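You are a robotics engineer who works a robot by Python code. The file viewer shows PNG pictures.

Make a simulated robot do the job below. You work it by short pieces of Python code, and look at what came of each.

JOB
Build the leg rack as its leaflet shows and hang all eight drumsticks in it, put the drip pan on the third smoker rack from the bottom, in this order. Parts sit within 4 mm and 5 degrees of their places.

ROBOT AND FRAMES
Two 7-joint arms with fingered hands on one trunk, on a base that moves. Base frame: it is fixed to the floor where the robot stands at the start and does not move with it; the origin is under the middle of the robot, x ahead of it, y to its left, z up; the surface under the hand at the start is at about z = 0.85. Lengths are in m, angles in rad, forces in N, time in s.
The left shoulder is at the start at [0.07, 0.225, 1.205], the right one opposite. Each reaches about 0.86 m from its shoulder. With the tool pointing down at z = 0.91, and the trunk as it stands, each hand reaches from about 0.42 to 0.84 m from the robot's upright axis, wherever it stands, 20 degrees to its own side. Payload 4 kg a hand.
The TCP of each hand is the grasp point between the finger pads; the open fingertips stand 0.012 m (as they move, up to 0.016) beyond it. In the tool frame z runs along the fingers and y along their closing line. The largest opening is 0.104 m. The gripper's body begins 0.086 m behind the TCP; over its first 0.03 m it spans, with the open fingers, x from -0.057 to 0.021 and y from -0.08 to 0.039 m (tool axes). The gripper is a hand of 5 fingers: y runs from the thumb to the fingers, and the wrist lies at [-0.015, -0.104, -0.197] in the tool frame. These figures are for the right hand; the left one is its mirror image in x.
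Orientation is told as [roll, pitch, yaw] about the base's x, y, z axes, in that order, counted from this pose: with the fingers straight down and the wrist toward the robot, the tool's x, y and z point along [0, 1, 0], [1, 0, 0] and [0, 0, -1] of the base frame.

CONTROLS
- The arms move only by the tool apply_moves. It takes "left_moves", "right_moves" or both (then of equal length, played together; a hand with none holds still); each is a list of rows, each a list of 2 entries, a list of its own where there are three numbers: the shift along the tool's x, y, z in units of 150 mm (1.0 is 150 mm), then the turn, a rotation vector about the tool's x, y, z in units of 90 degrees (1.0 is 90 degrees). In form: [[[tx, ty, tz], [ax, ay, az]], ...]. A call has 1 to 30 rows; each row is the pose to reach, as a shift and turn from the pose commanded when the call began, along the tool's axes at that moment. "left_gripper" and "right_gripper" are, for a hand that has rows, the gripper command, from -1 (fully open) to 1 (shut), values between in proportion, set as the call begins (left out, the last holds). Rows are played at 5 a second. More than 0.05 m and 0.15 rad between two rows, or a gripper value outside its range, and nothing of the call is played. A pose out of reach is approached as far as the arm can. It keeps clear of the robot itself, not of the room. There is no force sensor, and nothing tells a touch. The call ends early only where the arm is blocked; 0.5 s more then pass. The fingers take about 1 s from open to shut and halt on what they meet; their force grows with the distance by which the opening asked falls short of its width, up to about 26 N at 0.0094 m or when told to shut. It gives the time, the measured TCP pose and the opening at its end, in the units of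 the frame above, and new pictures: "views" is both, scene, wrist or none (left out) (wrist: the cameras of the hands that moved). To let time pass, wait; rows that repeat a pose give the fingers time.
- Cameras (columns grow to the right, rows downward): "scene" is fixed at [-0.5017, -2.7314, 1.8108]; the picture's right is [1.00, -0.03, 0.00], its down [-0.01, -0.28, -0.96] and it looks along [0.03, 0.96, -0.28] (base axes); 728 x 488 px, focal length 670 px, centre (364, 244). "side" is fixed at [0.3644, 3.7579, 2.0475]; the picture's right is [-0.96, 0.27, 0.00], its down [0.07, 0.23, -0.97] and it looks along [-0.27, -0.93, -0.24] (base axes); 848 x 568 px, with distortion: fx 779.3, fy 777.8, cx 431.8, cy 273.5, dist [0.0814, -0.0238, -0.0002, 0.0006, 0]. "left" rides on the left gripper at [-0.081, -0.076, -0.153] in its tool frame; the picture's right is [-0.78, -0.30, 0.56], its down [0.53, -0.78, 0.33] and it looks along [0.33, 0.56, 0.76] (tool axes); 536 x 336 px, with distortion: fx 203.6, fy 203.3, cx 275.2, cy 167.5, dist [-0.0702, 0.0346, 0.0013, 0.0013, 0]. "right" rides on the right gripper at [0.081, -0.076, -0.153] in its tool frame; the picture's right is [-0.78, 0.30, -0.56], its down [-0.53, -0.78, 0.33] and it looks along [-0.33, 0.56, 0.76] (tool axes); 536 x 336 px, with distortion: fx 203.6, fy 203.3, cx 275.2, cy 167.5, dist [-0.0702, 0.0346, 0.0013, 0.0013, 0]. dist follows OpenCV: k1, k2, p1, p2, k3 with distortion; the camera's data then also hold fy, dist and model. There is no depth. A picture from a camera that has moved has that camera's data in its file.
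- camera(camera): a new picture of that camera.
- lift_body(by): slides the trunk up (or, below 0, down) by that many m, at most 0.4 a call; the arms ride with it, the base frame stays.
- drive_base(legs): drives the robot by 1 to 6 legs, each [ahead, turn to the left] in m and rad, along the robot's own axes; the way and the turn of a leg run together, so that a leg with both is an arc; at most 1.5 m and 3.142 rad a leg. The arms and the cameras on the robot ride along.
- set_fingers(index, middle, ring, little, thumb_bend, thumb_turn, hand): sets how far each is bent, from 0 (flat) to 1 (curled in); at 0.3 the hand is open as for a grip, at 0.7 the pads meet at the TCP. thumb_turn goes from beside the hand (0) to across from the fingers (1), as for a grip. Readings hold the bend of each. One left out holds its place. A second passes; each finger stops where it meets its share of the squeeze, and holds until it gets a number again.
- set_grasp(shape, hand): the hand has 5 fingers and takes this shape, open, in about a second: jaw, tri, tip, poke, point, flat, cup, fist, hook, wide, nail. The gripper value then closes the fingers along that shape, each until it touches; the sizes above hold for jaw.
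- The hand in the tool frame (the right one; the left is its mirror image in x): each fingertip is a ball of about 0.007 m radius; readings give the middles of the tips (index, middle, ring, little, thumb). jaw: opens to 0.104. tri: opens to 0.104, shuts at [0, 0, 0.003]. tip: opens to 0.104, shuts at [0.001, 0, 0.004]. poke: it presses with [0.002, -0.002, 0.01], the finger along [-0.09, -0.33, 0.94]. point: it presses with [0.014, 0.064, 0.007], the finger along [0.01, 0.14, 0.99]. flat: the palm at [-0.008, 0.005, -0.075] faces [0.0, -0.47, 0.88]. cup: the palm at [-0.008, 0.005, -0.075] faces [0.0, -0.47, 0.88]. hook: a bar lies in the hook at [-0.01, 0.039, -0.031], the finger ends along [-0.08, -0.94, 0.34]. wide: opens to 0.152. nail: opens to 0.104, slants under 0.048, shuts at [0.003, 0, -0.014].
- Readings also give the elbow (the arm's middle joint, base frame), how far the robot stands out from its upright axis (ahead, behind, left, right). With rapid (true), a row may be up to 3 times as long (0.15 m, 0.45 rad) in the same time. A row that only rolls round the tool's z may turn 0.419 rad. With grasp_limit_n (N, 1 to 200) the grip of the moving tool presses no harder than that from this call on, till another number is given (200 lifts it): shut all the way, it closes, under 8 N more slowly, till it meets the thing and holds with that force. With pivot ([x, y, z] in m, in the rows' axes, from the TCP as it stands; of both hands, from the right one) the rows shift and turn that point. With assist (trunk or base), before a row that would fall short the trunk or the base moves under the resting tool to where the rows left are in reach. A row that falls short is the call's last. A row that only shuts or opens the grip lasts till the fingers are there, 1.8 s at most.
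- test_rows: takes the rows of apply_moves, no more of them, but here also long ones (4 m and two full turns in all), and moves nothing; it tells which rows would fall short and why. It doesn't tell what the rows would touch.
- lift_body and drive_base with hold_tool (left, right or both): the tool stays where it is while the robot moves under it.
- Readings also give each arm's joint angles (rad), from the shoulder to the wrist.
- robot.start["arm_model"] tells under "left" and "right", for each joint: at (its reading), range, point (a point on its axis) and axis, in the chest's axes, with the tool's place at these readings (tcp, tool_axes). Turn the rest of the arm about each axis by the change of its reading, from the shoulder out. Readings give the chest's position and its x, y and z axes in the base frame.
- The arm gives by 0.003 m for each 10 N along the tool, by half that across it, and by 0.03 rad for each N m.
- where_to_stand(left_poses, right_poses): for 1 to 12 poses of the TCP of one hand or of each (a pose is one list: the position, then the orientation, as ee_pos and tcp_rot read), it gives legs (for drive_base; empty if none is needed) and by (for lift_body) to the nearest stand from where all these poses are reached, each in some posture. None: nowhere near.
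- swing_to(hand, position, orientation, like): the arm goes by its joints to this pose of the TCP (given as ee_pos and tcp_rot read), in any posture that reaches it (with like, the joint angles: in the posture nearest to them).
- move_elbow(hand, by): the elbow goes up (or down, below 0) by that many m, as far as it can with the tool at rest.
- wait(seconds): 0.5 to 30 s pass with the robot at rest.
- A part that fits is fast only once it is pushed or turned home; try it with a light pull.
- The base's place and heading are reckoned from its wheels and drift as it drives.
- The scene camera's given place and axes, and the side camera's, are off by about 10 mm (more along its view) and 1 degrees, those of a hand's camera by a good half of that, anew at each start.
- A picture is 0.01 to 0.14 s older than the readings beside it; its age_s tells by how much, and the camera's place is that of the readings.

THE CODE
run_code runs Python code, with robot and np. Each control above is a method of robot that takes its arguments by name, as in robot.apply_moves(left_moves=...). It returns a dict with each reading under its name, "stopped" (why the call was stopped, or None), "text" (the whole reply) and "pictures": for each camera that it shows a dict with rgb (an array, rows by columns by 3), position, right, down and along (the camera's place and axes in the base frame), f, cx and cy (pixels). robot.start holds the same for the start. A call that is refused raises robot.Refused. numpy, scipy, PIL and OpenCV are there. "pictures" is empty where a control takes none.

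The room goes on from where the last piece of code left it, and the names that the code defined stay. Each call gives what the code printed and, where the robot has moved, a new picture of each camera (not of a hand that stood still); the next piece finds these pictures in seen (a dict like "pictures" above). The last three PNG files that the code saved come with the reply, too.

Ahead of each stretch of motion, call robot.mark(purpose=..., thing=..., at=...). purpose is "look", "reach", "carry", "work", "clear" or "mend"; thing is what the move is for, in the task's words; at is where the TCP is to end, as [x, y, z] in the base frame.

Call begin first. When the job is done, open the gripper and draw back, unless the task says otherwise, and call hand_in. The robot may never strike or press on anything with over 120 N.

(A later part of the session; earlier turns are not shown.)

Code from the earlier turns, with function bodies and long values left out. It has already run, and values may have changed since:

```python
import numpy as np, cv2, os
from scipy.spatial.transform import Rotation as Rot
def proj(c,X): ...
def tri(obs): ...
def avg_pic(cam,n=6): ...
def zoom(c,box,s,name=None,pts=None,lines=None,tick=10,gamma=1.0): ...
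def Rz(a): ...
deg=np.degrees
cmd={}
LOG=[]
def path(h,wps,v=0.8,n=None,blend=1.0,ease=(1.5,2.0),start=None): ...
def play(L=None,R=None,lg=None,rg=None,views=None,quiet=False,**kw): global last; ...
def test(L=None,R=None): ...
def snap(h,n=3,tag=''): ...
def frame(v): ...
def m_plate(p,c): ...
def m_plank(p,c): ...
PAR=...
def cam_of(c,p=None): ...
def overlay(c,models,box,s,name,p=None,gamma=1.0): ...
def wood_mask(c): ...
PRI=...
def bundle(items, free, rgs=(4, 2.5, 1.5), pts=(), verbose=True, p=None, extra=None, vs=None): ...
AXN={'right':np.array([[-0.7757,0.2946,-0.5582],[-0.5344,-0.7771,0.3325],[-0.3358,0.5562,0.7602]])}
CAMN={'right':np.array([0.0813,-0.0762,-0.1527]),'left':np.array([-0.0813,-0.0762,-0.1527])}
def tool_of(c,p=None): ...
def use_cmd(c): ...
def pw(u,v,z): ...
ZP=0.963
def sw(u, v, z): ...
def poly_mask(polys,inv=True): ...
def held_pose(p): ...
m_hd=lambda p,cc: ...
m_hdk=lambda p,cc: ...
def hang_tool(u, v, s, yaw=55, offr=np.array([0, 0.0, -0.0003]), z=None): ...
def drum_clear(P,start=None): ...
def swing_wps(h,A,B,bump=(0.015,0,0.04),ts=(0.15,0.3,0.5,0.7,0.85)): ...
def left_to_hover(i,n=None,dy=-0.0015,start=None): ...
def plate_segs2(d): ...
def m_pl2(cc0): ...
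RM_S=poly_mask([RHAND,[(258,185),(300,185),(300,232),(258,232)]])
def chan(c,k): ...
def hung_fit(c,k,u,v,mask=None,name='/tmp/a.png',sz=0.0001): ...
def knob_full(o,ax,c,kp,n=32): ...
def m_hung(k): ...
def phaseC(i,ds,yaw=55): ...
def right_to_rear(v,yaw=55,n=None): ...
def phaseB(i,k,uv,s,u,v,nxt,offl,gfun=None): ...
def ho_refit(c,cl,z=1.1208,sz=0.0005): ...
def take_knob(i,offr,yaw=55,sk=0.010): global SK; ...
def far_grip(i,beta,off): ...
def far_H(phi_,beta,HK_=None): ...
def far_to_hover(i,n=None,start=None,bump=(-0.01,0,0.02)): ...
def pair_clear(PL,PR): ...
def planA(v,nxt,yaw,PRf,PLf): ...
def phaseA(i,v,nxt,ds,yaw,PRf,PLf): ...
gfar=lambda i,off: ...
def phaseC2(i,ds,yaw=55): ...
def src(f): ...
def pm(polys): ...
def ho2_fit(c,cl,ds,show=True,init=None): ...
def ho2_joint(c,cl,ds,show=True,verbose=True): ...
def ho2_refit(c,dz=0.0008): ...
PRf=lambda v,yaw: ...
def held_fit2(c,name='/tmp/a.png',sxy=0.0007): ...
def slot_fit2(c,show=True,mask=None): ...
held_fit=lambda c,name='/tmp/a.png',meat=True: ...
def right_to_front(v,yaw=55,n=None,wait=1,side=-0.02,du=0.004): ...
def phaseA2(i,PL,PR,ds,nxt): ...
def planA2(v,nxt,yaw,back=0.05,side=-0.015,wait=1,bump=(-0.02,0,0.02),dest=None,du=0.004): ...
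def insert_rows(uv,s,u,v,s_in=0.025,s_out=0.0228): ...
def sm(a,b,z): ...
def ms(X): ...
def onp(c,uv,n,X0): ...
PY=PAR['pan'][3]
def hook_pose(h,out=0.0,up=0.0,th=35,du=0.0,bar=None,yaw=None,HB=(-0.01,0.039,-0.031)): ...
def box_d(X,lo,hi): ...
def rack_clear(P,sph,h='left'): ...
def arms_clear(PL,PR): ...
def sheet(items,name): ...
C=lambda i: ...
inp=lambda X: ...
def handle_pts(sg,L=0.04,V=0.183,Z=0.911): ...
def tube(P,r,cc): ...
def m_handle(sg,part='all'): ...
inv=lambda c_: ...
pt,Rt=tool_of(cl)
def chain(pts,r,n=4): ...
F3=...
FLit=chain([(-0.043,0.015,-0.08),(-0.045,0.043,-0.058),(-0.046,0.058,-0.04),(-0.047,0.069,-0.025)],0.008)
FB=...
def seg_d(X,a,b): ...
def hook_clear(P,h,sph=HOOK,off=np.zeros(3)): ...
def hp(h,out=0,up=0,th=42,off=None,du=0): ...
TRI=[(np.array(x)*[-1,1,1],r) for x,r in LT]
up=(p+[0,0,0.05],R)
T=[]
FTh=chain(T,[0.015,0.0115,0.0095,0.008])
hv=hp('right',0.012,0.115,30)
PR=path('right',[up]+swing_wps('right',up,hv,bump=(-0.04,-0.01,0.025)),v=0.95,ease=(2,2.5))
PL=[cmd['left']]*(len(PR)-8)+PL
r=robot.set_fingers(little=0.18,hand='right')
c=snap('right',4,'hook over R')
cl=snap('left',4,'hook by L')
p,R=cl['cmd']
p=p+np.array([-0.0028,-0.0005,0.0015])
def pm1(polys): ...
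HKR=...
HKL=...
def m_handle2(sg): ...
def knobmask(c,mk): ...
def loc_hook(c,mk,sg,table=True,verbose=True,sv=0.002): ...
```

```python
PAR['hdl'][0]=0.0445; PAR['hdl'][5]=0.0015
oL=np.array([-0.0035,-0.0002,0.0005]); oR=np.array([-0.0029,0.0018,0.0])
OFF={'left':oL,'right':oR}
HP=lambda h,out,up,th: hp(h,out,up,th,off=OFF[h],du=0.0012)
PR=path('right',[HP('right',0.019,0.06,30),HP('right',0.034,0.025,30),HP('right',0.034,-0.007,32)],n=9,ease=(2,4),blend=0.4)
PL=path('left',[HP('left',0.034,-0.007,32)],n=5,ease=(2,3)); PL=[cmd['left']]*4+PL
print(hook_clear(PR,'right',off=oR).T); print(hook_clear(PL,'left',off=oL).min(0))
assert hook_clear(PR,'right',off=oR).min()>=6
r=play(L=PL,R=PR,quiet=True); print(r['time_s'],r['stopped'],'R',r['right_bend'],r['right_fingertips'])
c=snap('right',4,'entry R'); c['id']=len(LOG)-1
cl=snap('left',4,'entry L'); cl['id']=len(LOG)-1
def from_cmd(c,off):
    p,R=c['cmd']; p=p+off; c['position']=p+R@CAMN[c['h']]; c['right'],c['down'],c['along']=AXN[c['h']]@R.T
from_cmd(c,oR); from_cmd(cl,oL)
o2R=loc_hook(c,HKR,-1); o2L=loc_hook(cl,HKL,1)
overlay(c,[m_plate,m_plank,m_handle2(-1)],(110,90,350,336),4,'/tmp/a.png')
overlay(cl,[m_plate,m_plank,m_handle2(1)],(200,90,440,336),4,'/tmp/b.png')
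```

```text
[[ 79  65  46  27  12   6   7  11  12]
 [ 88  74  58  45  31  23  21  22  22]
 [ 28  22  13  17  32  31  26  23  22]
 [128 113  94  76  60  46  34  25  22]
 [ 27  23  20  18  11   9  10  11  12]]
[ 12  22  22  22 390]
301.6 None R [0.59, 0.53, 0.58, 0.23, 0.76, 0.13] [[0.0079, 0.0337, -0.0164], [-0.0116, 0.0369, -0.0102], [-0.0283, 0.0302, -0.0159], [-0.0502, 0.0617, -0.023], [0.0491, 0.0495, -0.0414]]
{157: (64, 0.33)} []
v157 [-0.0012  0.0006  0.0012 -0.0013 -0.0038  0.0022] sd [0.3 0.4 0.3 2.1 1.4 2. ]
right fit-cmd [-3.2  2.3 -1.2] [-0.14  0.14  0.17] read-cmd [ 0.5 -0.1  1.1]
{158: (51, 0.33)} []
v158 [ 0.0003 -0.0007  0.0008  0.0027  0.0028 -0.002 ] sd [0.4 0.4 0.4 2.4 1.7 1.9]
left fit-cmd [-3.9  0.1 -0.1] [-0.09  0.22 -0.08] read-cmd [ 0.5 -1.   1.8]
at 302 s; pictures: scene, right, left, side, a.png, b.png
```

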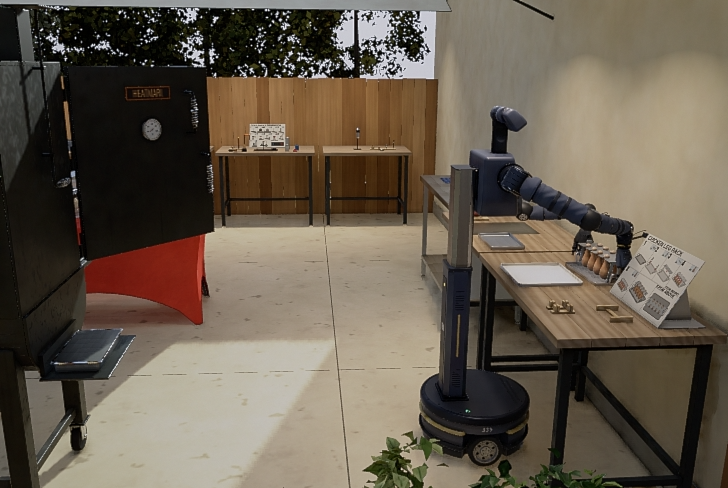

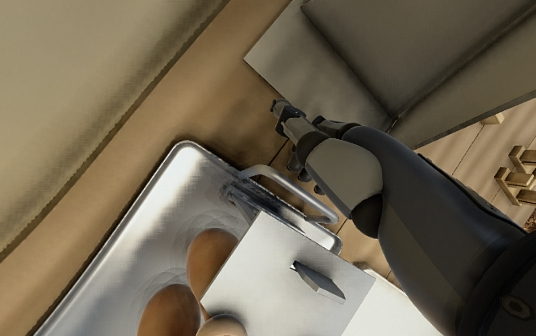

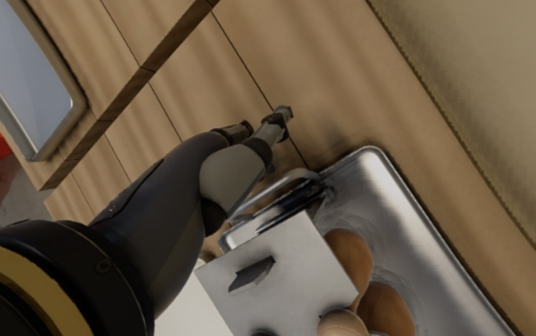

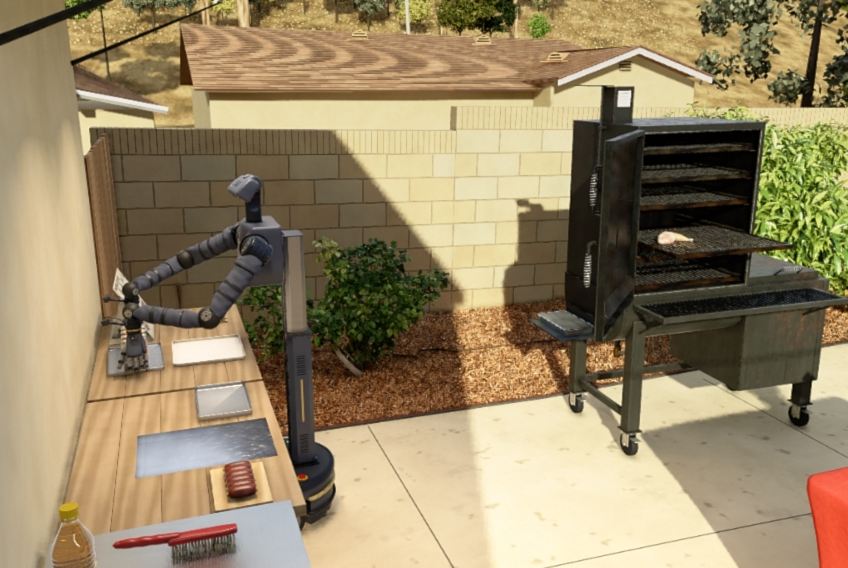

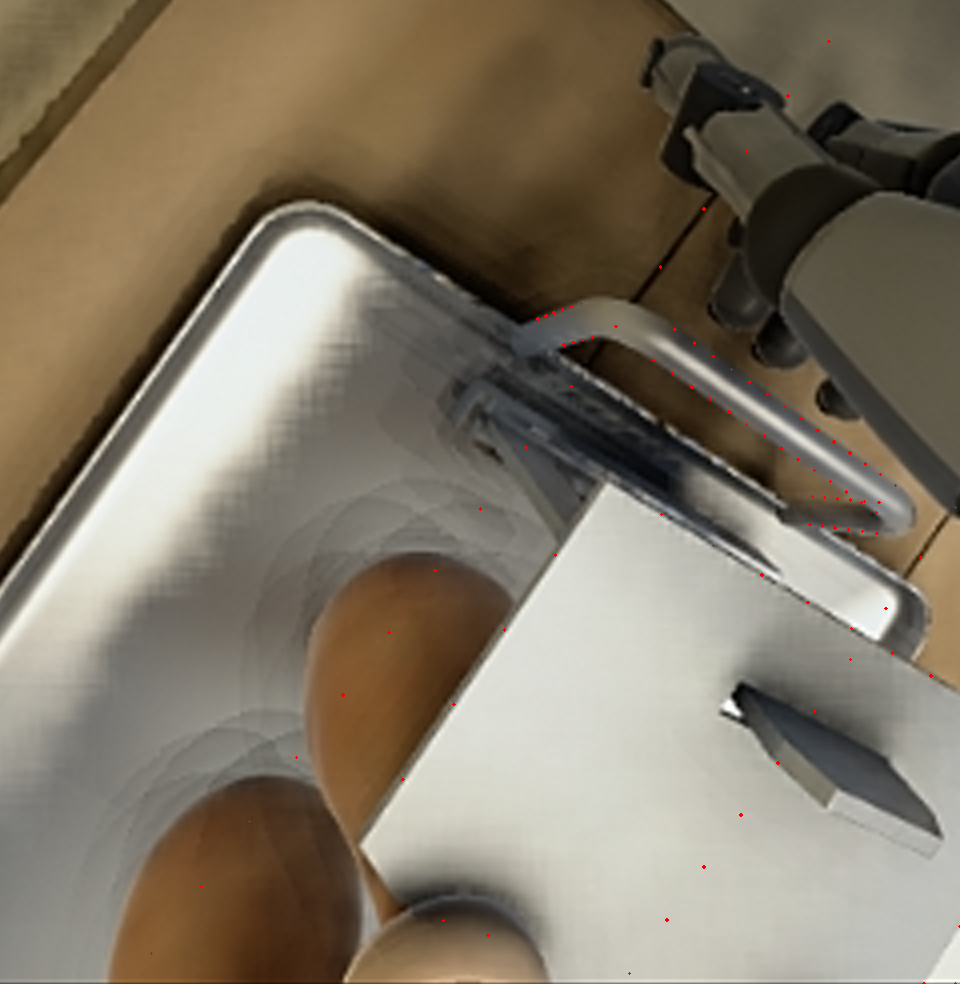

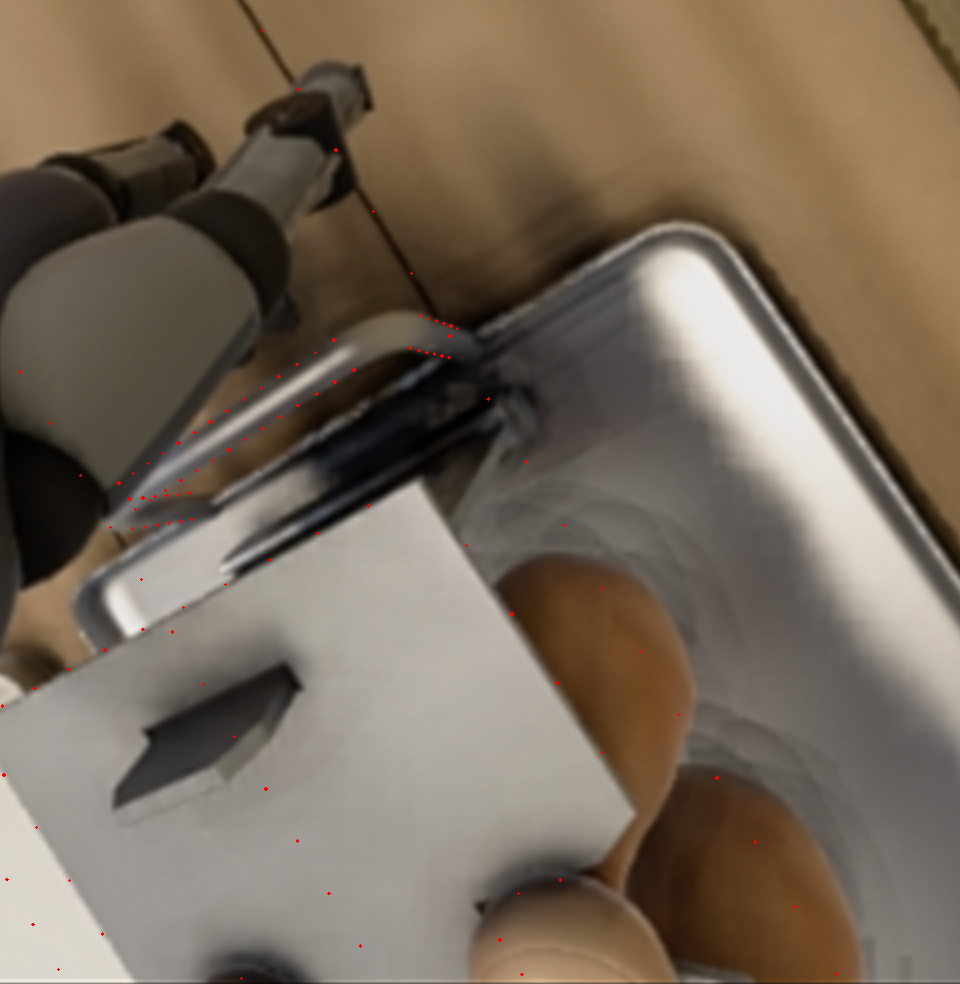

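```python
oL=np.array([-0.0037,0.0,0.0002]); oR=np.array([-0.0031,0.002,-0.0007]); OFF={'left':oL,'right':oR}
ent=[(0.021,-0.0105,35),(0.012,-0.0105,41),(0.004,-0.008,47),(0.0005,-0.004,48),(0.0,0.0,48)]
PR=path('right',[HP('right',*a) for a in ent],n=8,ease=(2,3),blend=0.2); PL=path('left',[HP('left',*a) for a in ent],n=8,ease=(2,3),blend=0.2)
print(hook_clear(PR,'right',off=oR).T); print(hook_clear(PL,'left',off=oL).min(0))
assert hook_clear(PR[:-3],'right',off=oR).min()>=4
r=play(L=PL,R=PR,quiet=True); print(r['time_s'],r['stopped'],'R',r['right_bend'],r['right_fingertips'],'L',r['left_bend'],r['left_fingertips'],r['left_joint angles'],r['right_joint angles'])
c=snap('right',4,'seat R'); c['id']=len(LOG)-1
cl=snap('left',4,'seat L'); cl['id']=len(LOG)-1
from_cmd(c,oR); from_cmd(cl,oL)
o2R=loc_hook(c,HKR,-1); o2L=loc_hook(cl,HKL,1)
overlay(c,[m_plate,m_plank,m_handle2(-1)],(150,60,420,336),4,'/tmp/a.png',gamma=0.7)
overlay(cl,[m_plate,m_plank,m_handle2(1)],(130,60,400,336),4,'/tmp/b.png',gamma=0.7)
```

```text
[[11  7  6  5  5  5  1 -1]
 [21 16 14 14 13 12  9  8]
 [19 14 12 12 12  9  5  5]
 [21 18 14 13 13 12 15 17]
 [15 23 26 27 28 26 27 28]]
[ -1   8   4  12 390]
303.6 None R [0.58, 0.53, 0.57, 0.18, 0.76, 0.13] [[0.0079, 0.0337, -0.0164], [-0.0116, 0.0369, -0.0102], [-0.0293, 0.0322, -0.0164], [-0.0501, 0.0651, -0.0241], [0.0491, 0.0495, -0.0414]] L [0.58, 0.53, 0.56, 0.18, 0.76, 0.14] [[-0.0077, 0.034, -0.017], [0.0098, 0.0367, -0.0098], [0.0295, 0.0327, -0.0146], [0.0491, 0.0653, -0.025], [-0.0496, 0.048, -0.0411]] [0.614, 0.225, -0.391, 1.25, 0.597, -1.696, 1.929] [1.035, 0.52, -1.302, 1.159, 1.321, -1.274, 2.108]
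{159: (41, 0.13)} []
v159 [-0.0008 -0.0018  0.0018  0.001  -0.0014 -0.0009] sd [0.4 0.4 0.4 2.2 1.9 1.8]
right fit-cmd [-2.3  1.5 -3. ] [-0.03  0.11 -0.03] read-cmd [ 0.4 -0.5 -0.9]
{160: (44, 0.2)} []
v160 [-0.0002 -0.0019  0.0019  0.0028  0.0021 -0.0014] sd [0.4 0.5 0.5 2.4 1.5 1.3]
left fit-cmd [-4.1  1.1 -1.9] [-0.1   0.17 -0.09] read-cmd [-0.9  0.6 -1.2]
at 304 s; pictures: scene, right, left, side, a.png, b.png
```

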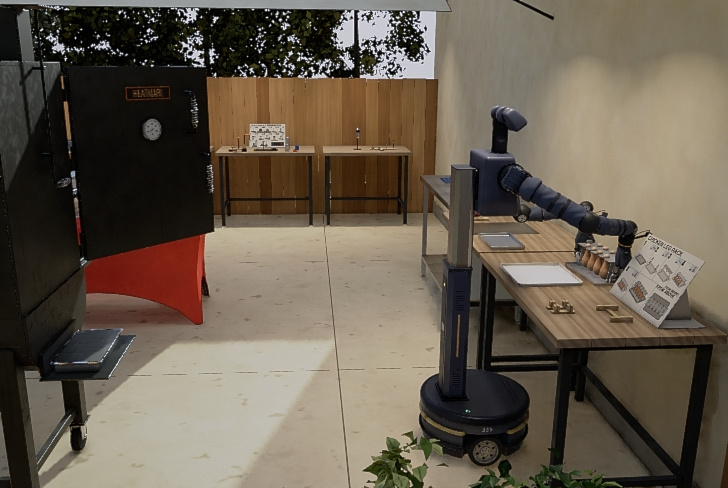

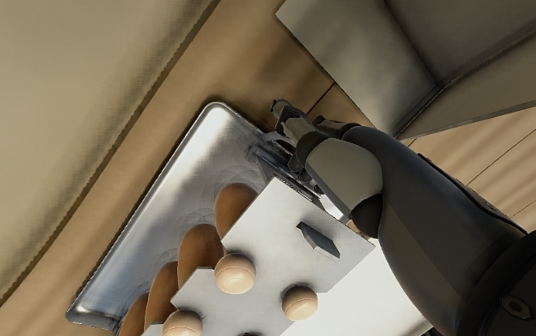

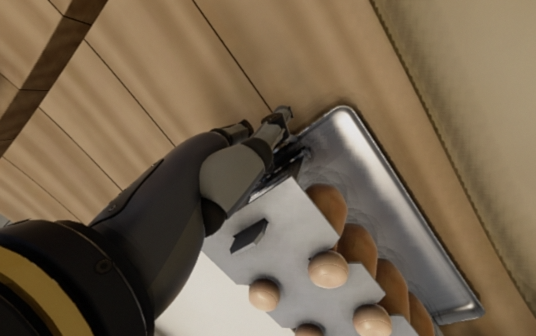

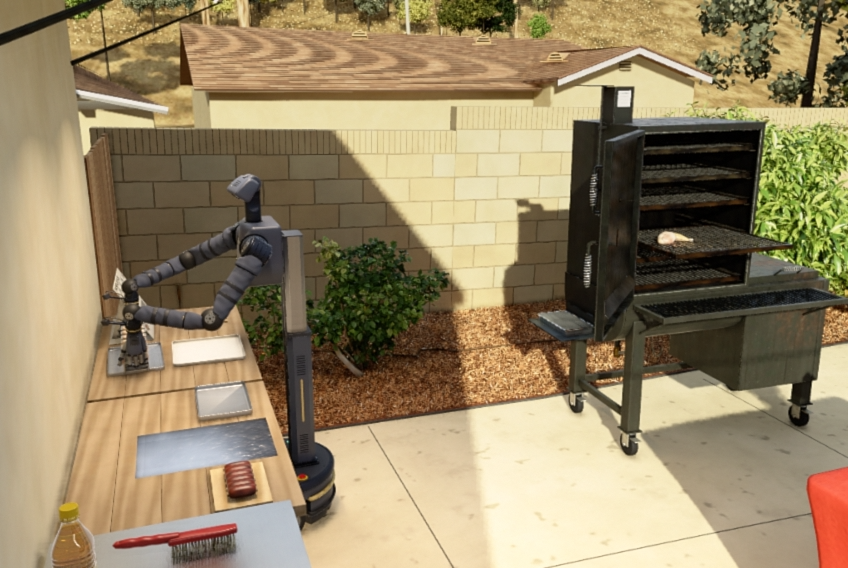

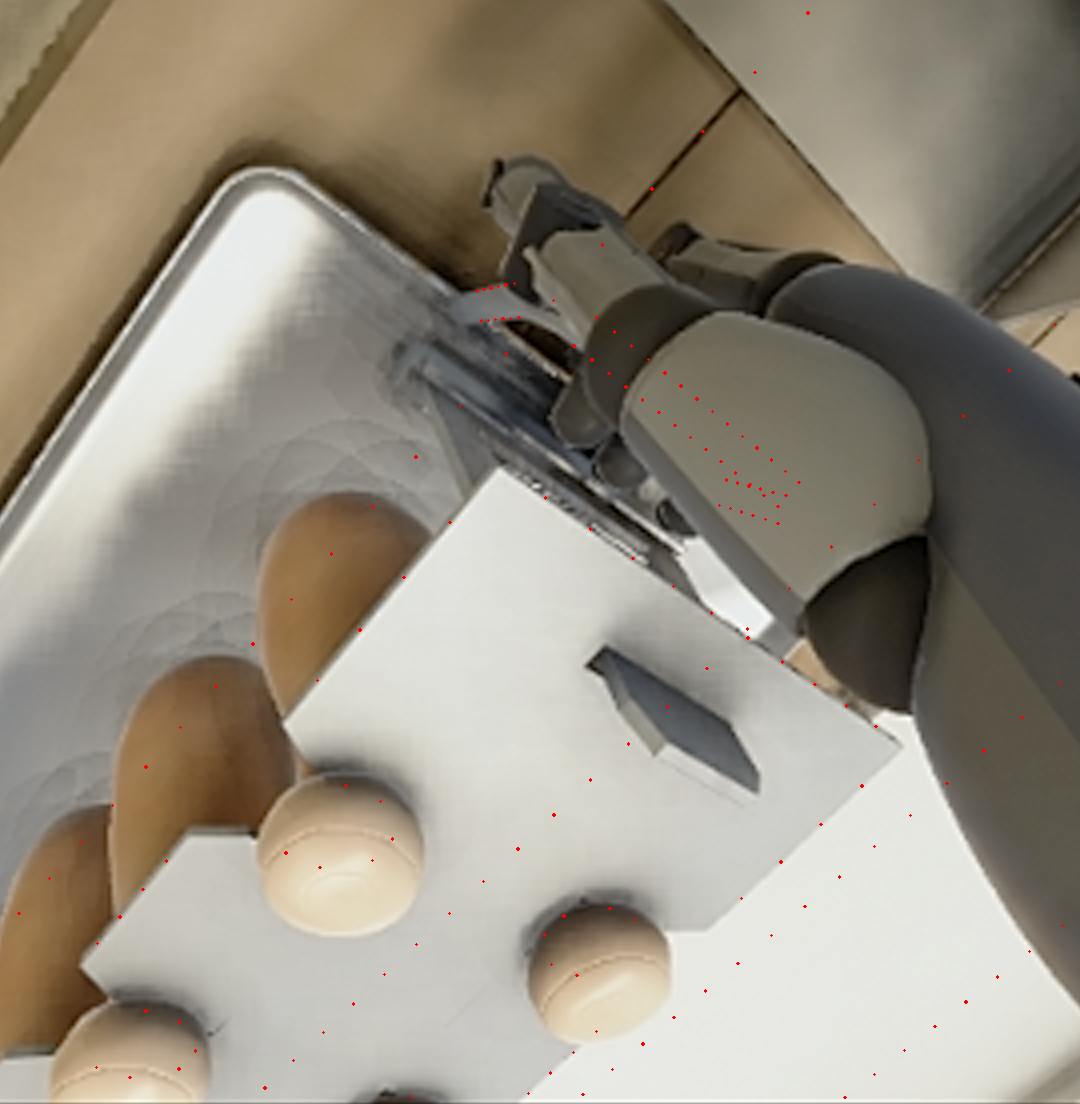

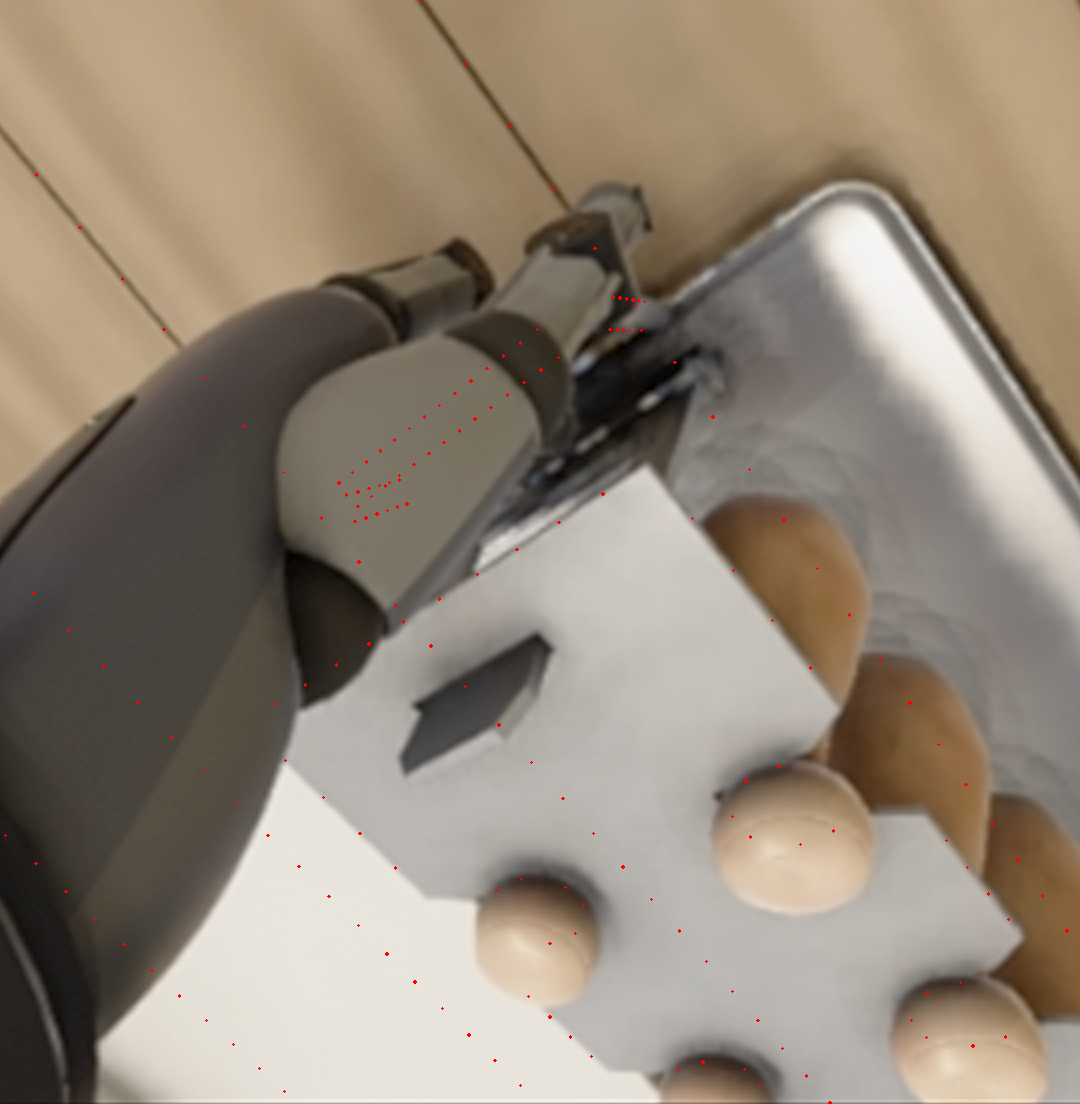

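```python
def both(d,n,ease=(2,2),rot=None,piv=None):
    out={}
    for h in ('left','right'):
        p,R=cmd[h]
        if rot is None: out[h]=path(h,[(p+np.array(d),R)],n=n,ease=ease)
        else: out[h]=path(h,[(piv+Rot.from_rotvec(np.array(rot)*t).as_matrix()@(p-piv)+np.array(d)*t,Rot.from_rotvec(np.array(rot)*t).as_matrix()@R) for t in (0.25,0.5,0.75,1)],n=n,ease=ease)
    return out['left'],out['right']
PL,PR=both([0,0,0.027],7,ease=(3,2.5))
robot.mark(purpose='carry',thing='drip pan',at=list(map(float,PR[-1][0])))
r=play(L=PL,R=PR,quiet=True); print(r['time_s'],r['stopped'],'R',r['right_bend'],r['right_fingertips'],'L',r['left_bend'],r['left_fingertips'])
c=snap('right',4,'lift R'); c['id']=len(LOG)-1
cl=snap('left',4,'lift L'); cl['id']=len(LOG)-1
for x in (c,cl): print(((x['read'][0]-x['cmd'][0])*1000).round(1),deg(Rot.from_matrix(x['read'][1]@x['cmd'][1].T).as_rotvec()).round(2))
zoom(c,(150,60,420,336),4,'/tmp/a.png',gamma=0.7,tick=0); zoom(cl,(130,60,400,336),4,'/tmp/b.png',gamma=0.7,tick=0)
zoom(avg_pic('scene',3),(550,200,670,300),9,'/tmp/c.png',tick=0,gamma=0.7)
```

```text
305.2 None R [0.56, 0.53, 0.55, 0.18, 0.76, 0.13] [[0.0081, 0.0361, -0.0163], [-0.0116, 0.0369, -0.0102], [-0.0297, 0.0338, -0.0142], [-0.0501, 0.0651, -0.0241], [0.0491, 0.0495, -0.0414]] L [0.56, 0.53, 0.55, 0.18, 0.76, 0.14] [[-0.0083, 0.0363, -0.0163], [0.0098, 0.0367, -0.0098], [0.0295, 0.034, -0.0146], [0.0491, 0.0653, -0.025], [-0.0496, 0.048, -0.0411]]
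[ 1.   0.  -4.9] [0.87 0.08 0.09]
[ 1.  -0.4 -2.2] [-1.01  0.17 -0.13]
at 305 s; pictures: scene, right, left, side, a.png, b.png, c.png
```

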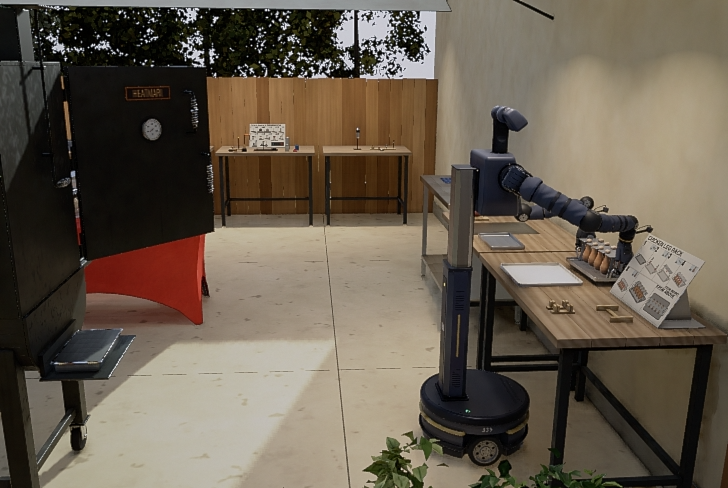

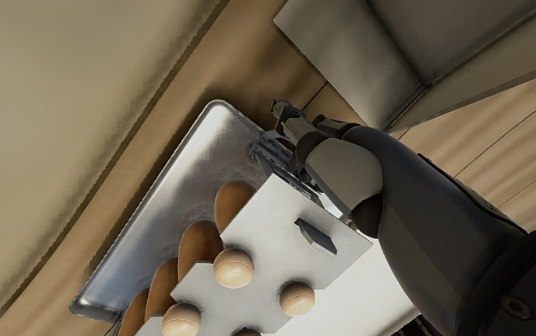

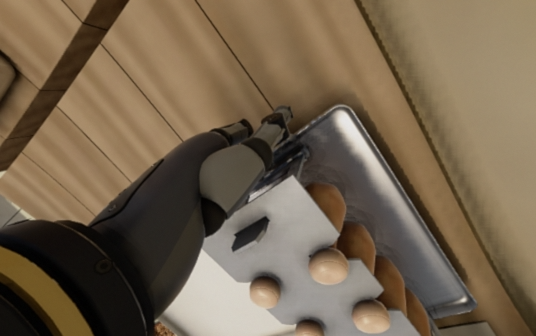

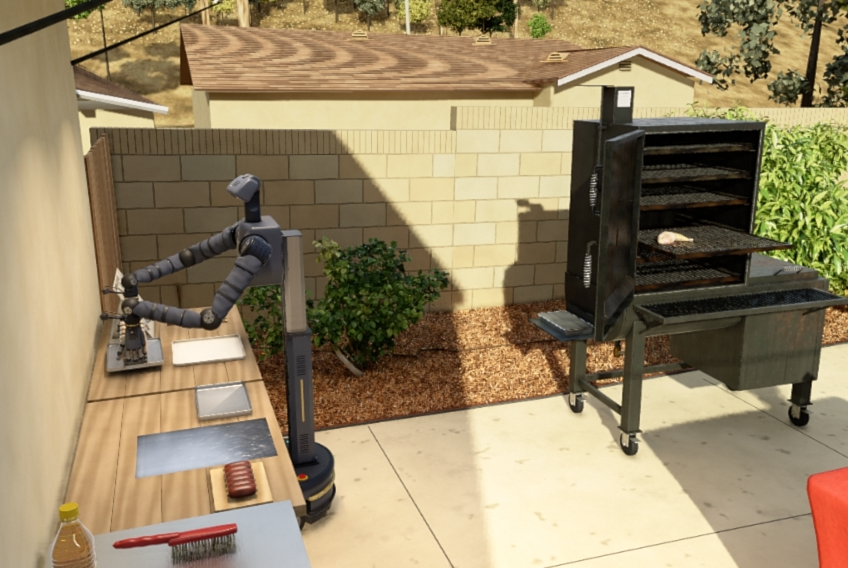

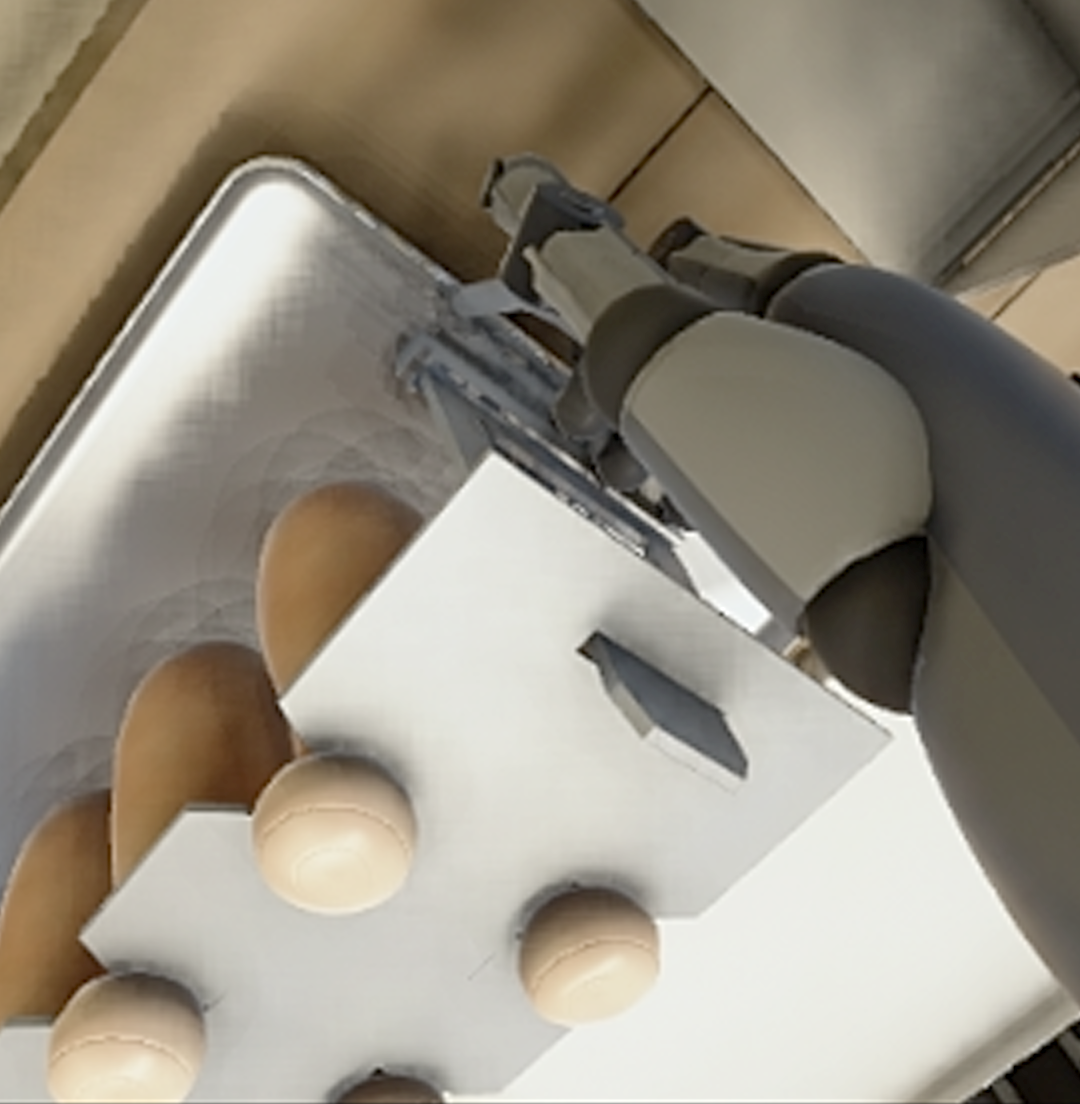

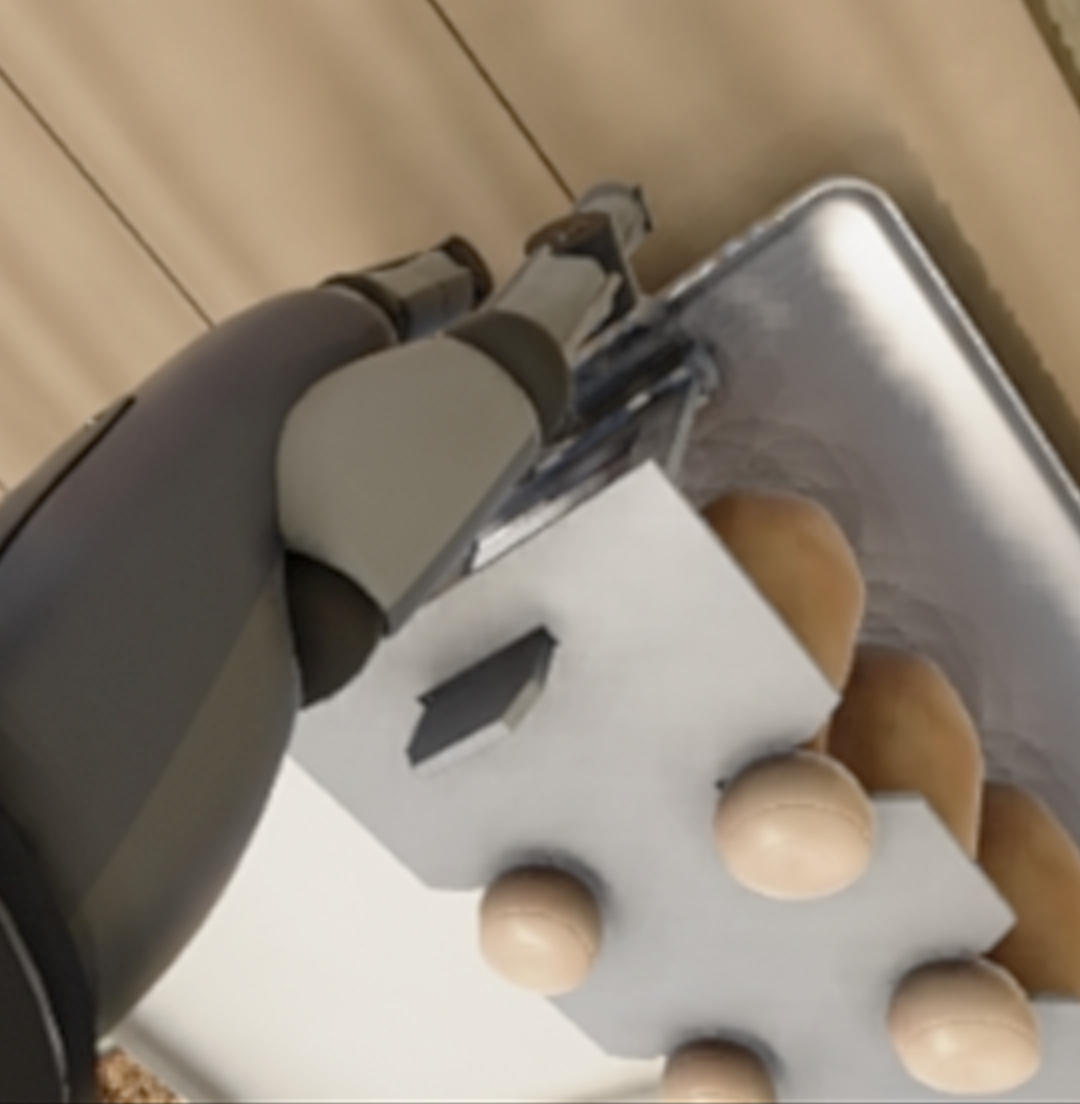

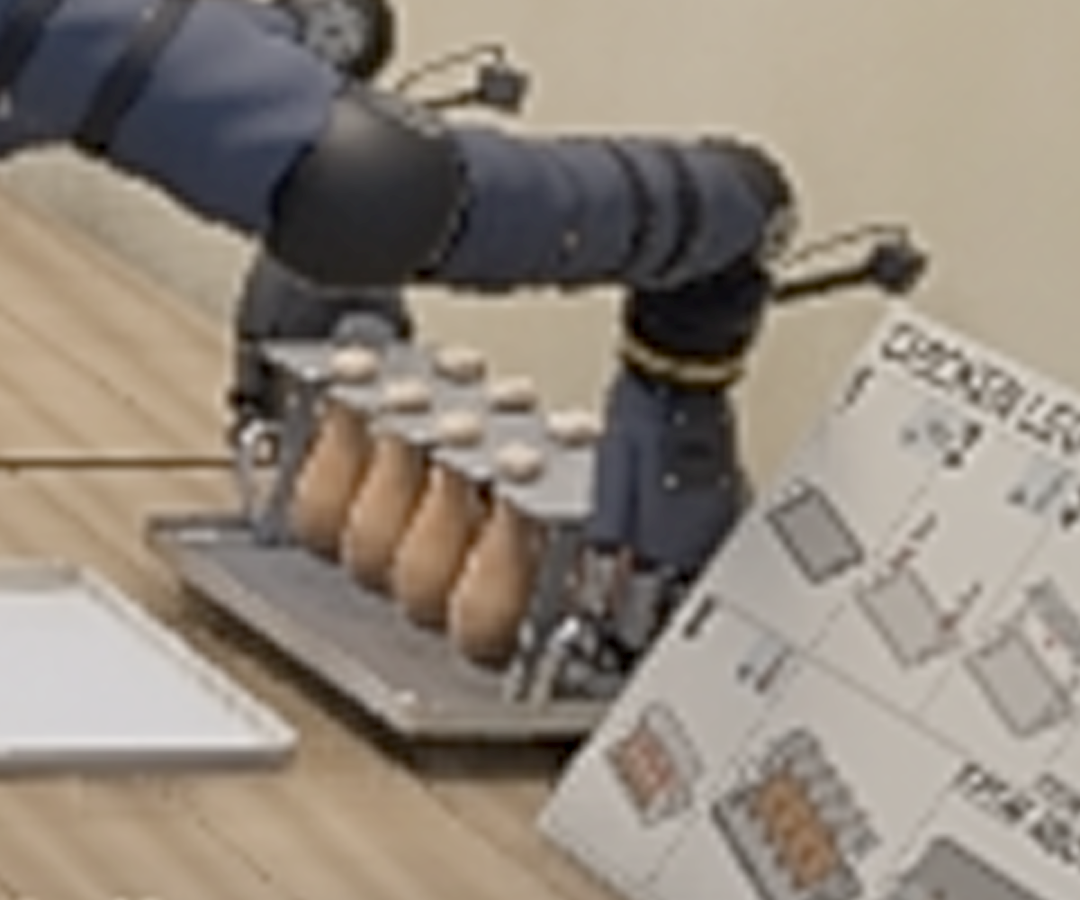

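```python
def m_rim(p,cc):
    A,B,Z=p['rim'][:3]; du,dv=p['rim'][3:5]; P=[];N=[];T=[]
    for s_ in (1,-1):
        for v in np.linspace(-B+0.02,B-0.02,28): P.append((s_*A,v)); N.append((s_,0)); T.append((0,1))
        for u in list(np.linspace(0.055,A-0.018,6))+list(-np.linspace(0.055,A-0.018,6)): P.append((u,s_*B)); N.append((0,s_)); T.append((1,0))
    X=np.array([pw(u+du,v+dv,Z) for u,v in P]); f=lambda a: np.c_[np.array(a),np.zeros(len(a))]@Rz(PY).T
    return X,X+0.001*f(N),X+0.001*f(T)
def rim_mask(c,mk):
    # only rim points not hidden by plate or drumsticks
    o,R=frame(PAR['plate']); cc=cam_of(c); m=mk.astype(np.uint8)
    P=np.array([sw(u,v,z) for u in (-0.058,0.058) for v in np.linspace(-0.166,0.166,12) for z in (0.875,0.965)]); P=P[(P-cc['position'])@cc['along']>0.35*np.linalg.norm(P-cc['position'],axis=1)]
    cv2.fillConvexPoly(m,cv2.convexHull(proj(cc,P).round().astype(np.int32)),0); return m.astype(bool)
PAR['rim']=np.array([0.111,0.171,0.866,0,-0.0012]); PRI['rim']=(PAR['rim'].copy(),np.array([0.005,0.005,0.002,0.002,0.001]))
vv=[(124,RM_S),(131,RM_S),(155,HKR),(156,HKL),(157,HKR),(158,HKL),(159,HKR),(160,HKL)]
for i,_ in vv: LOG[i]['ch_nrb']=-chan(LOG[i],'rb')
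bundle([(LOG[i],m_rim,'nrb','in',4,0.6,rim_mask(LOG[i],mk)) for i,mk in vv],['rim'],rgs=(5,3,2))
def rel_fit(c,ref,mk,rgs=(7,4,2,1.5),show=None):
    # camera pose relative to the rack model, starting from the view ref; returns rack->world transform given the tool's world pose
    d={k:c[k] for k in ('rgb','h','f','fy','cx','cy','dist')}; r0=LOG[ref] if isinstance(ref,int) else ref
    for k in ('position','right','down','along'): d[k]=r0[k]
    d['tag']='rel'; d['id']=5000+c['id']; v='v%d'%d['id']; PAR[v]=PAR['v%d'%r0['id']].copy(); d['ch_nrb']=-chan(d,'rb'); km=knobmask(d,mk)
    bundle([(d,m_pl2(cam_of(d)),'b','any',3,0.5,km),(d,m_plate,'b','any',3,0.9,km),(d,m_rim,'nrb','in',3,0.5,rim_mask(d,mk))],[v],rgs=rgs,verbose=False,vs=np.array([.01]*3+[.05]*3))
    if show: overlay(d,[m_plate,m_rim]+[m_hung('k%d'%k) for k in range(8)],(50,80,400,336) if c['h']=='right' else (170,80,520,336),3.5,show,gamma=0.8)
    c['rel']=d; return tool_of(d)
def rack_pose(c,pr,Rr,pwld,Rwld):
    Q=Rwld@Rr.T; ctr=pw(0,0,0.852); return pwld+Q@(ctr-pr),deg(Rz(PY).T@Rot.from_matrix(Q).as_rotvec())
for x,ref,mk,nm in ((LOG[159],159,HKR,None),(LOG[160],160,HKL,None),(c,159,HKR,'/tmp/a.png'),(cl,160,HKL,'/tmp/b.png')):
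    pr,Rr=rel_fit(x,ref,mk,show=nm); sg=1 if x['h']=='left' else -1
    ctr,rv=rack_pose(x,pr,Rr,x['read'][0]+[-0.0035,0.001,-0.0015],x['read'][1])
    print(x['tag'],'centre',ctr.round(4),'rot about u,v,z',rv.round(2),'bar in tool',(Rr.T@(pw(0.0015,sg*0.1847-0.0013,0.91)-pr)).round(4))
```

```text
{124: (40, 0.15), 131: (32, 0.17), 155: (34, 0.65), 156: (24, 0.27), 157: (28, 0.36), 158: (22, 0.71), 159: (39, 0.29), 160: (39, 0.33)} []
rim [ 0.1099  0.1711  0.8648  0.002  -0.001 ] sd [0.1 0.1 0.2 0.1 0.1]
seat R centre [0.7079 0.3005 0.8527] rot about u,v,z [ 0.17 -0.   -0.2 ] bar in tool [-0.0103  0.0401 -0.0333]
seat L centre [0.7083 0.302  0.8516] rot about u,v,z [-0.03 -0.05 -0.08] bar in tool [ 0.0087  0.0391 -0.0332]
lift R centre [0.7091 0.3003 0.8735] rot about u,v,z [ 0.34  0.63 -0.32] bar in tool [-0.0097  0.0424 -0.0326]
lift L centre [0.7088 0.3022 0.8741] rot about u,v,z [-0.05  0.23 -0.36] bar in tool [ 0.0088  0.0423 -0.0324]
at 305 s; pictures: a.png, b.png
```

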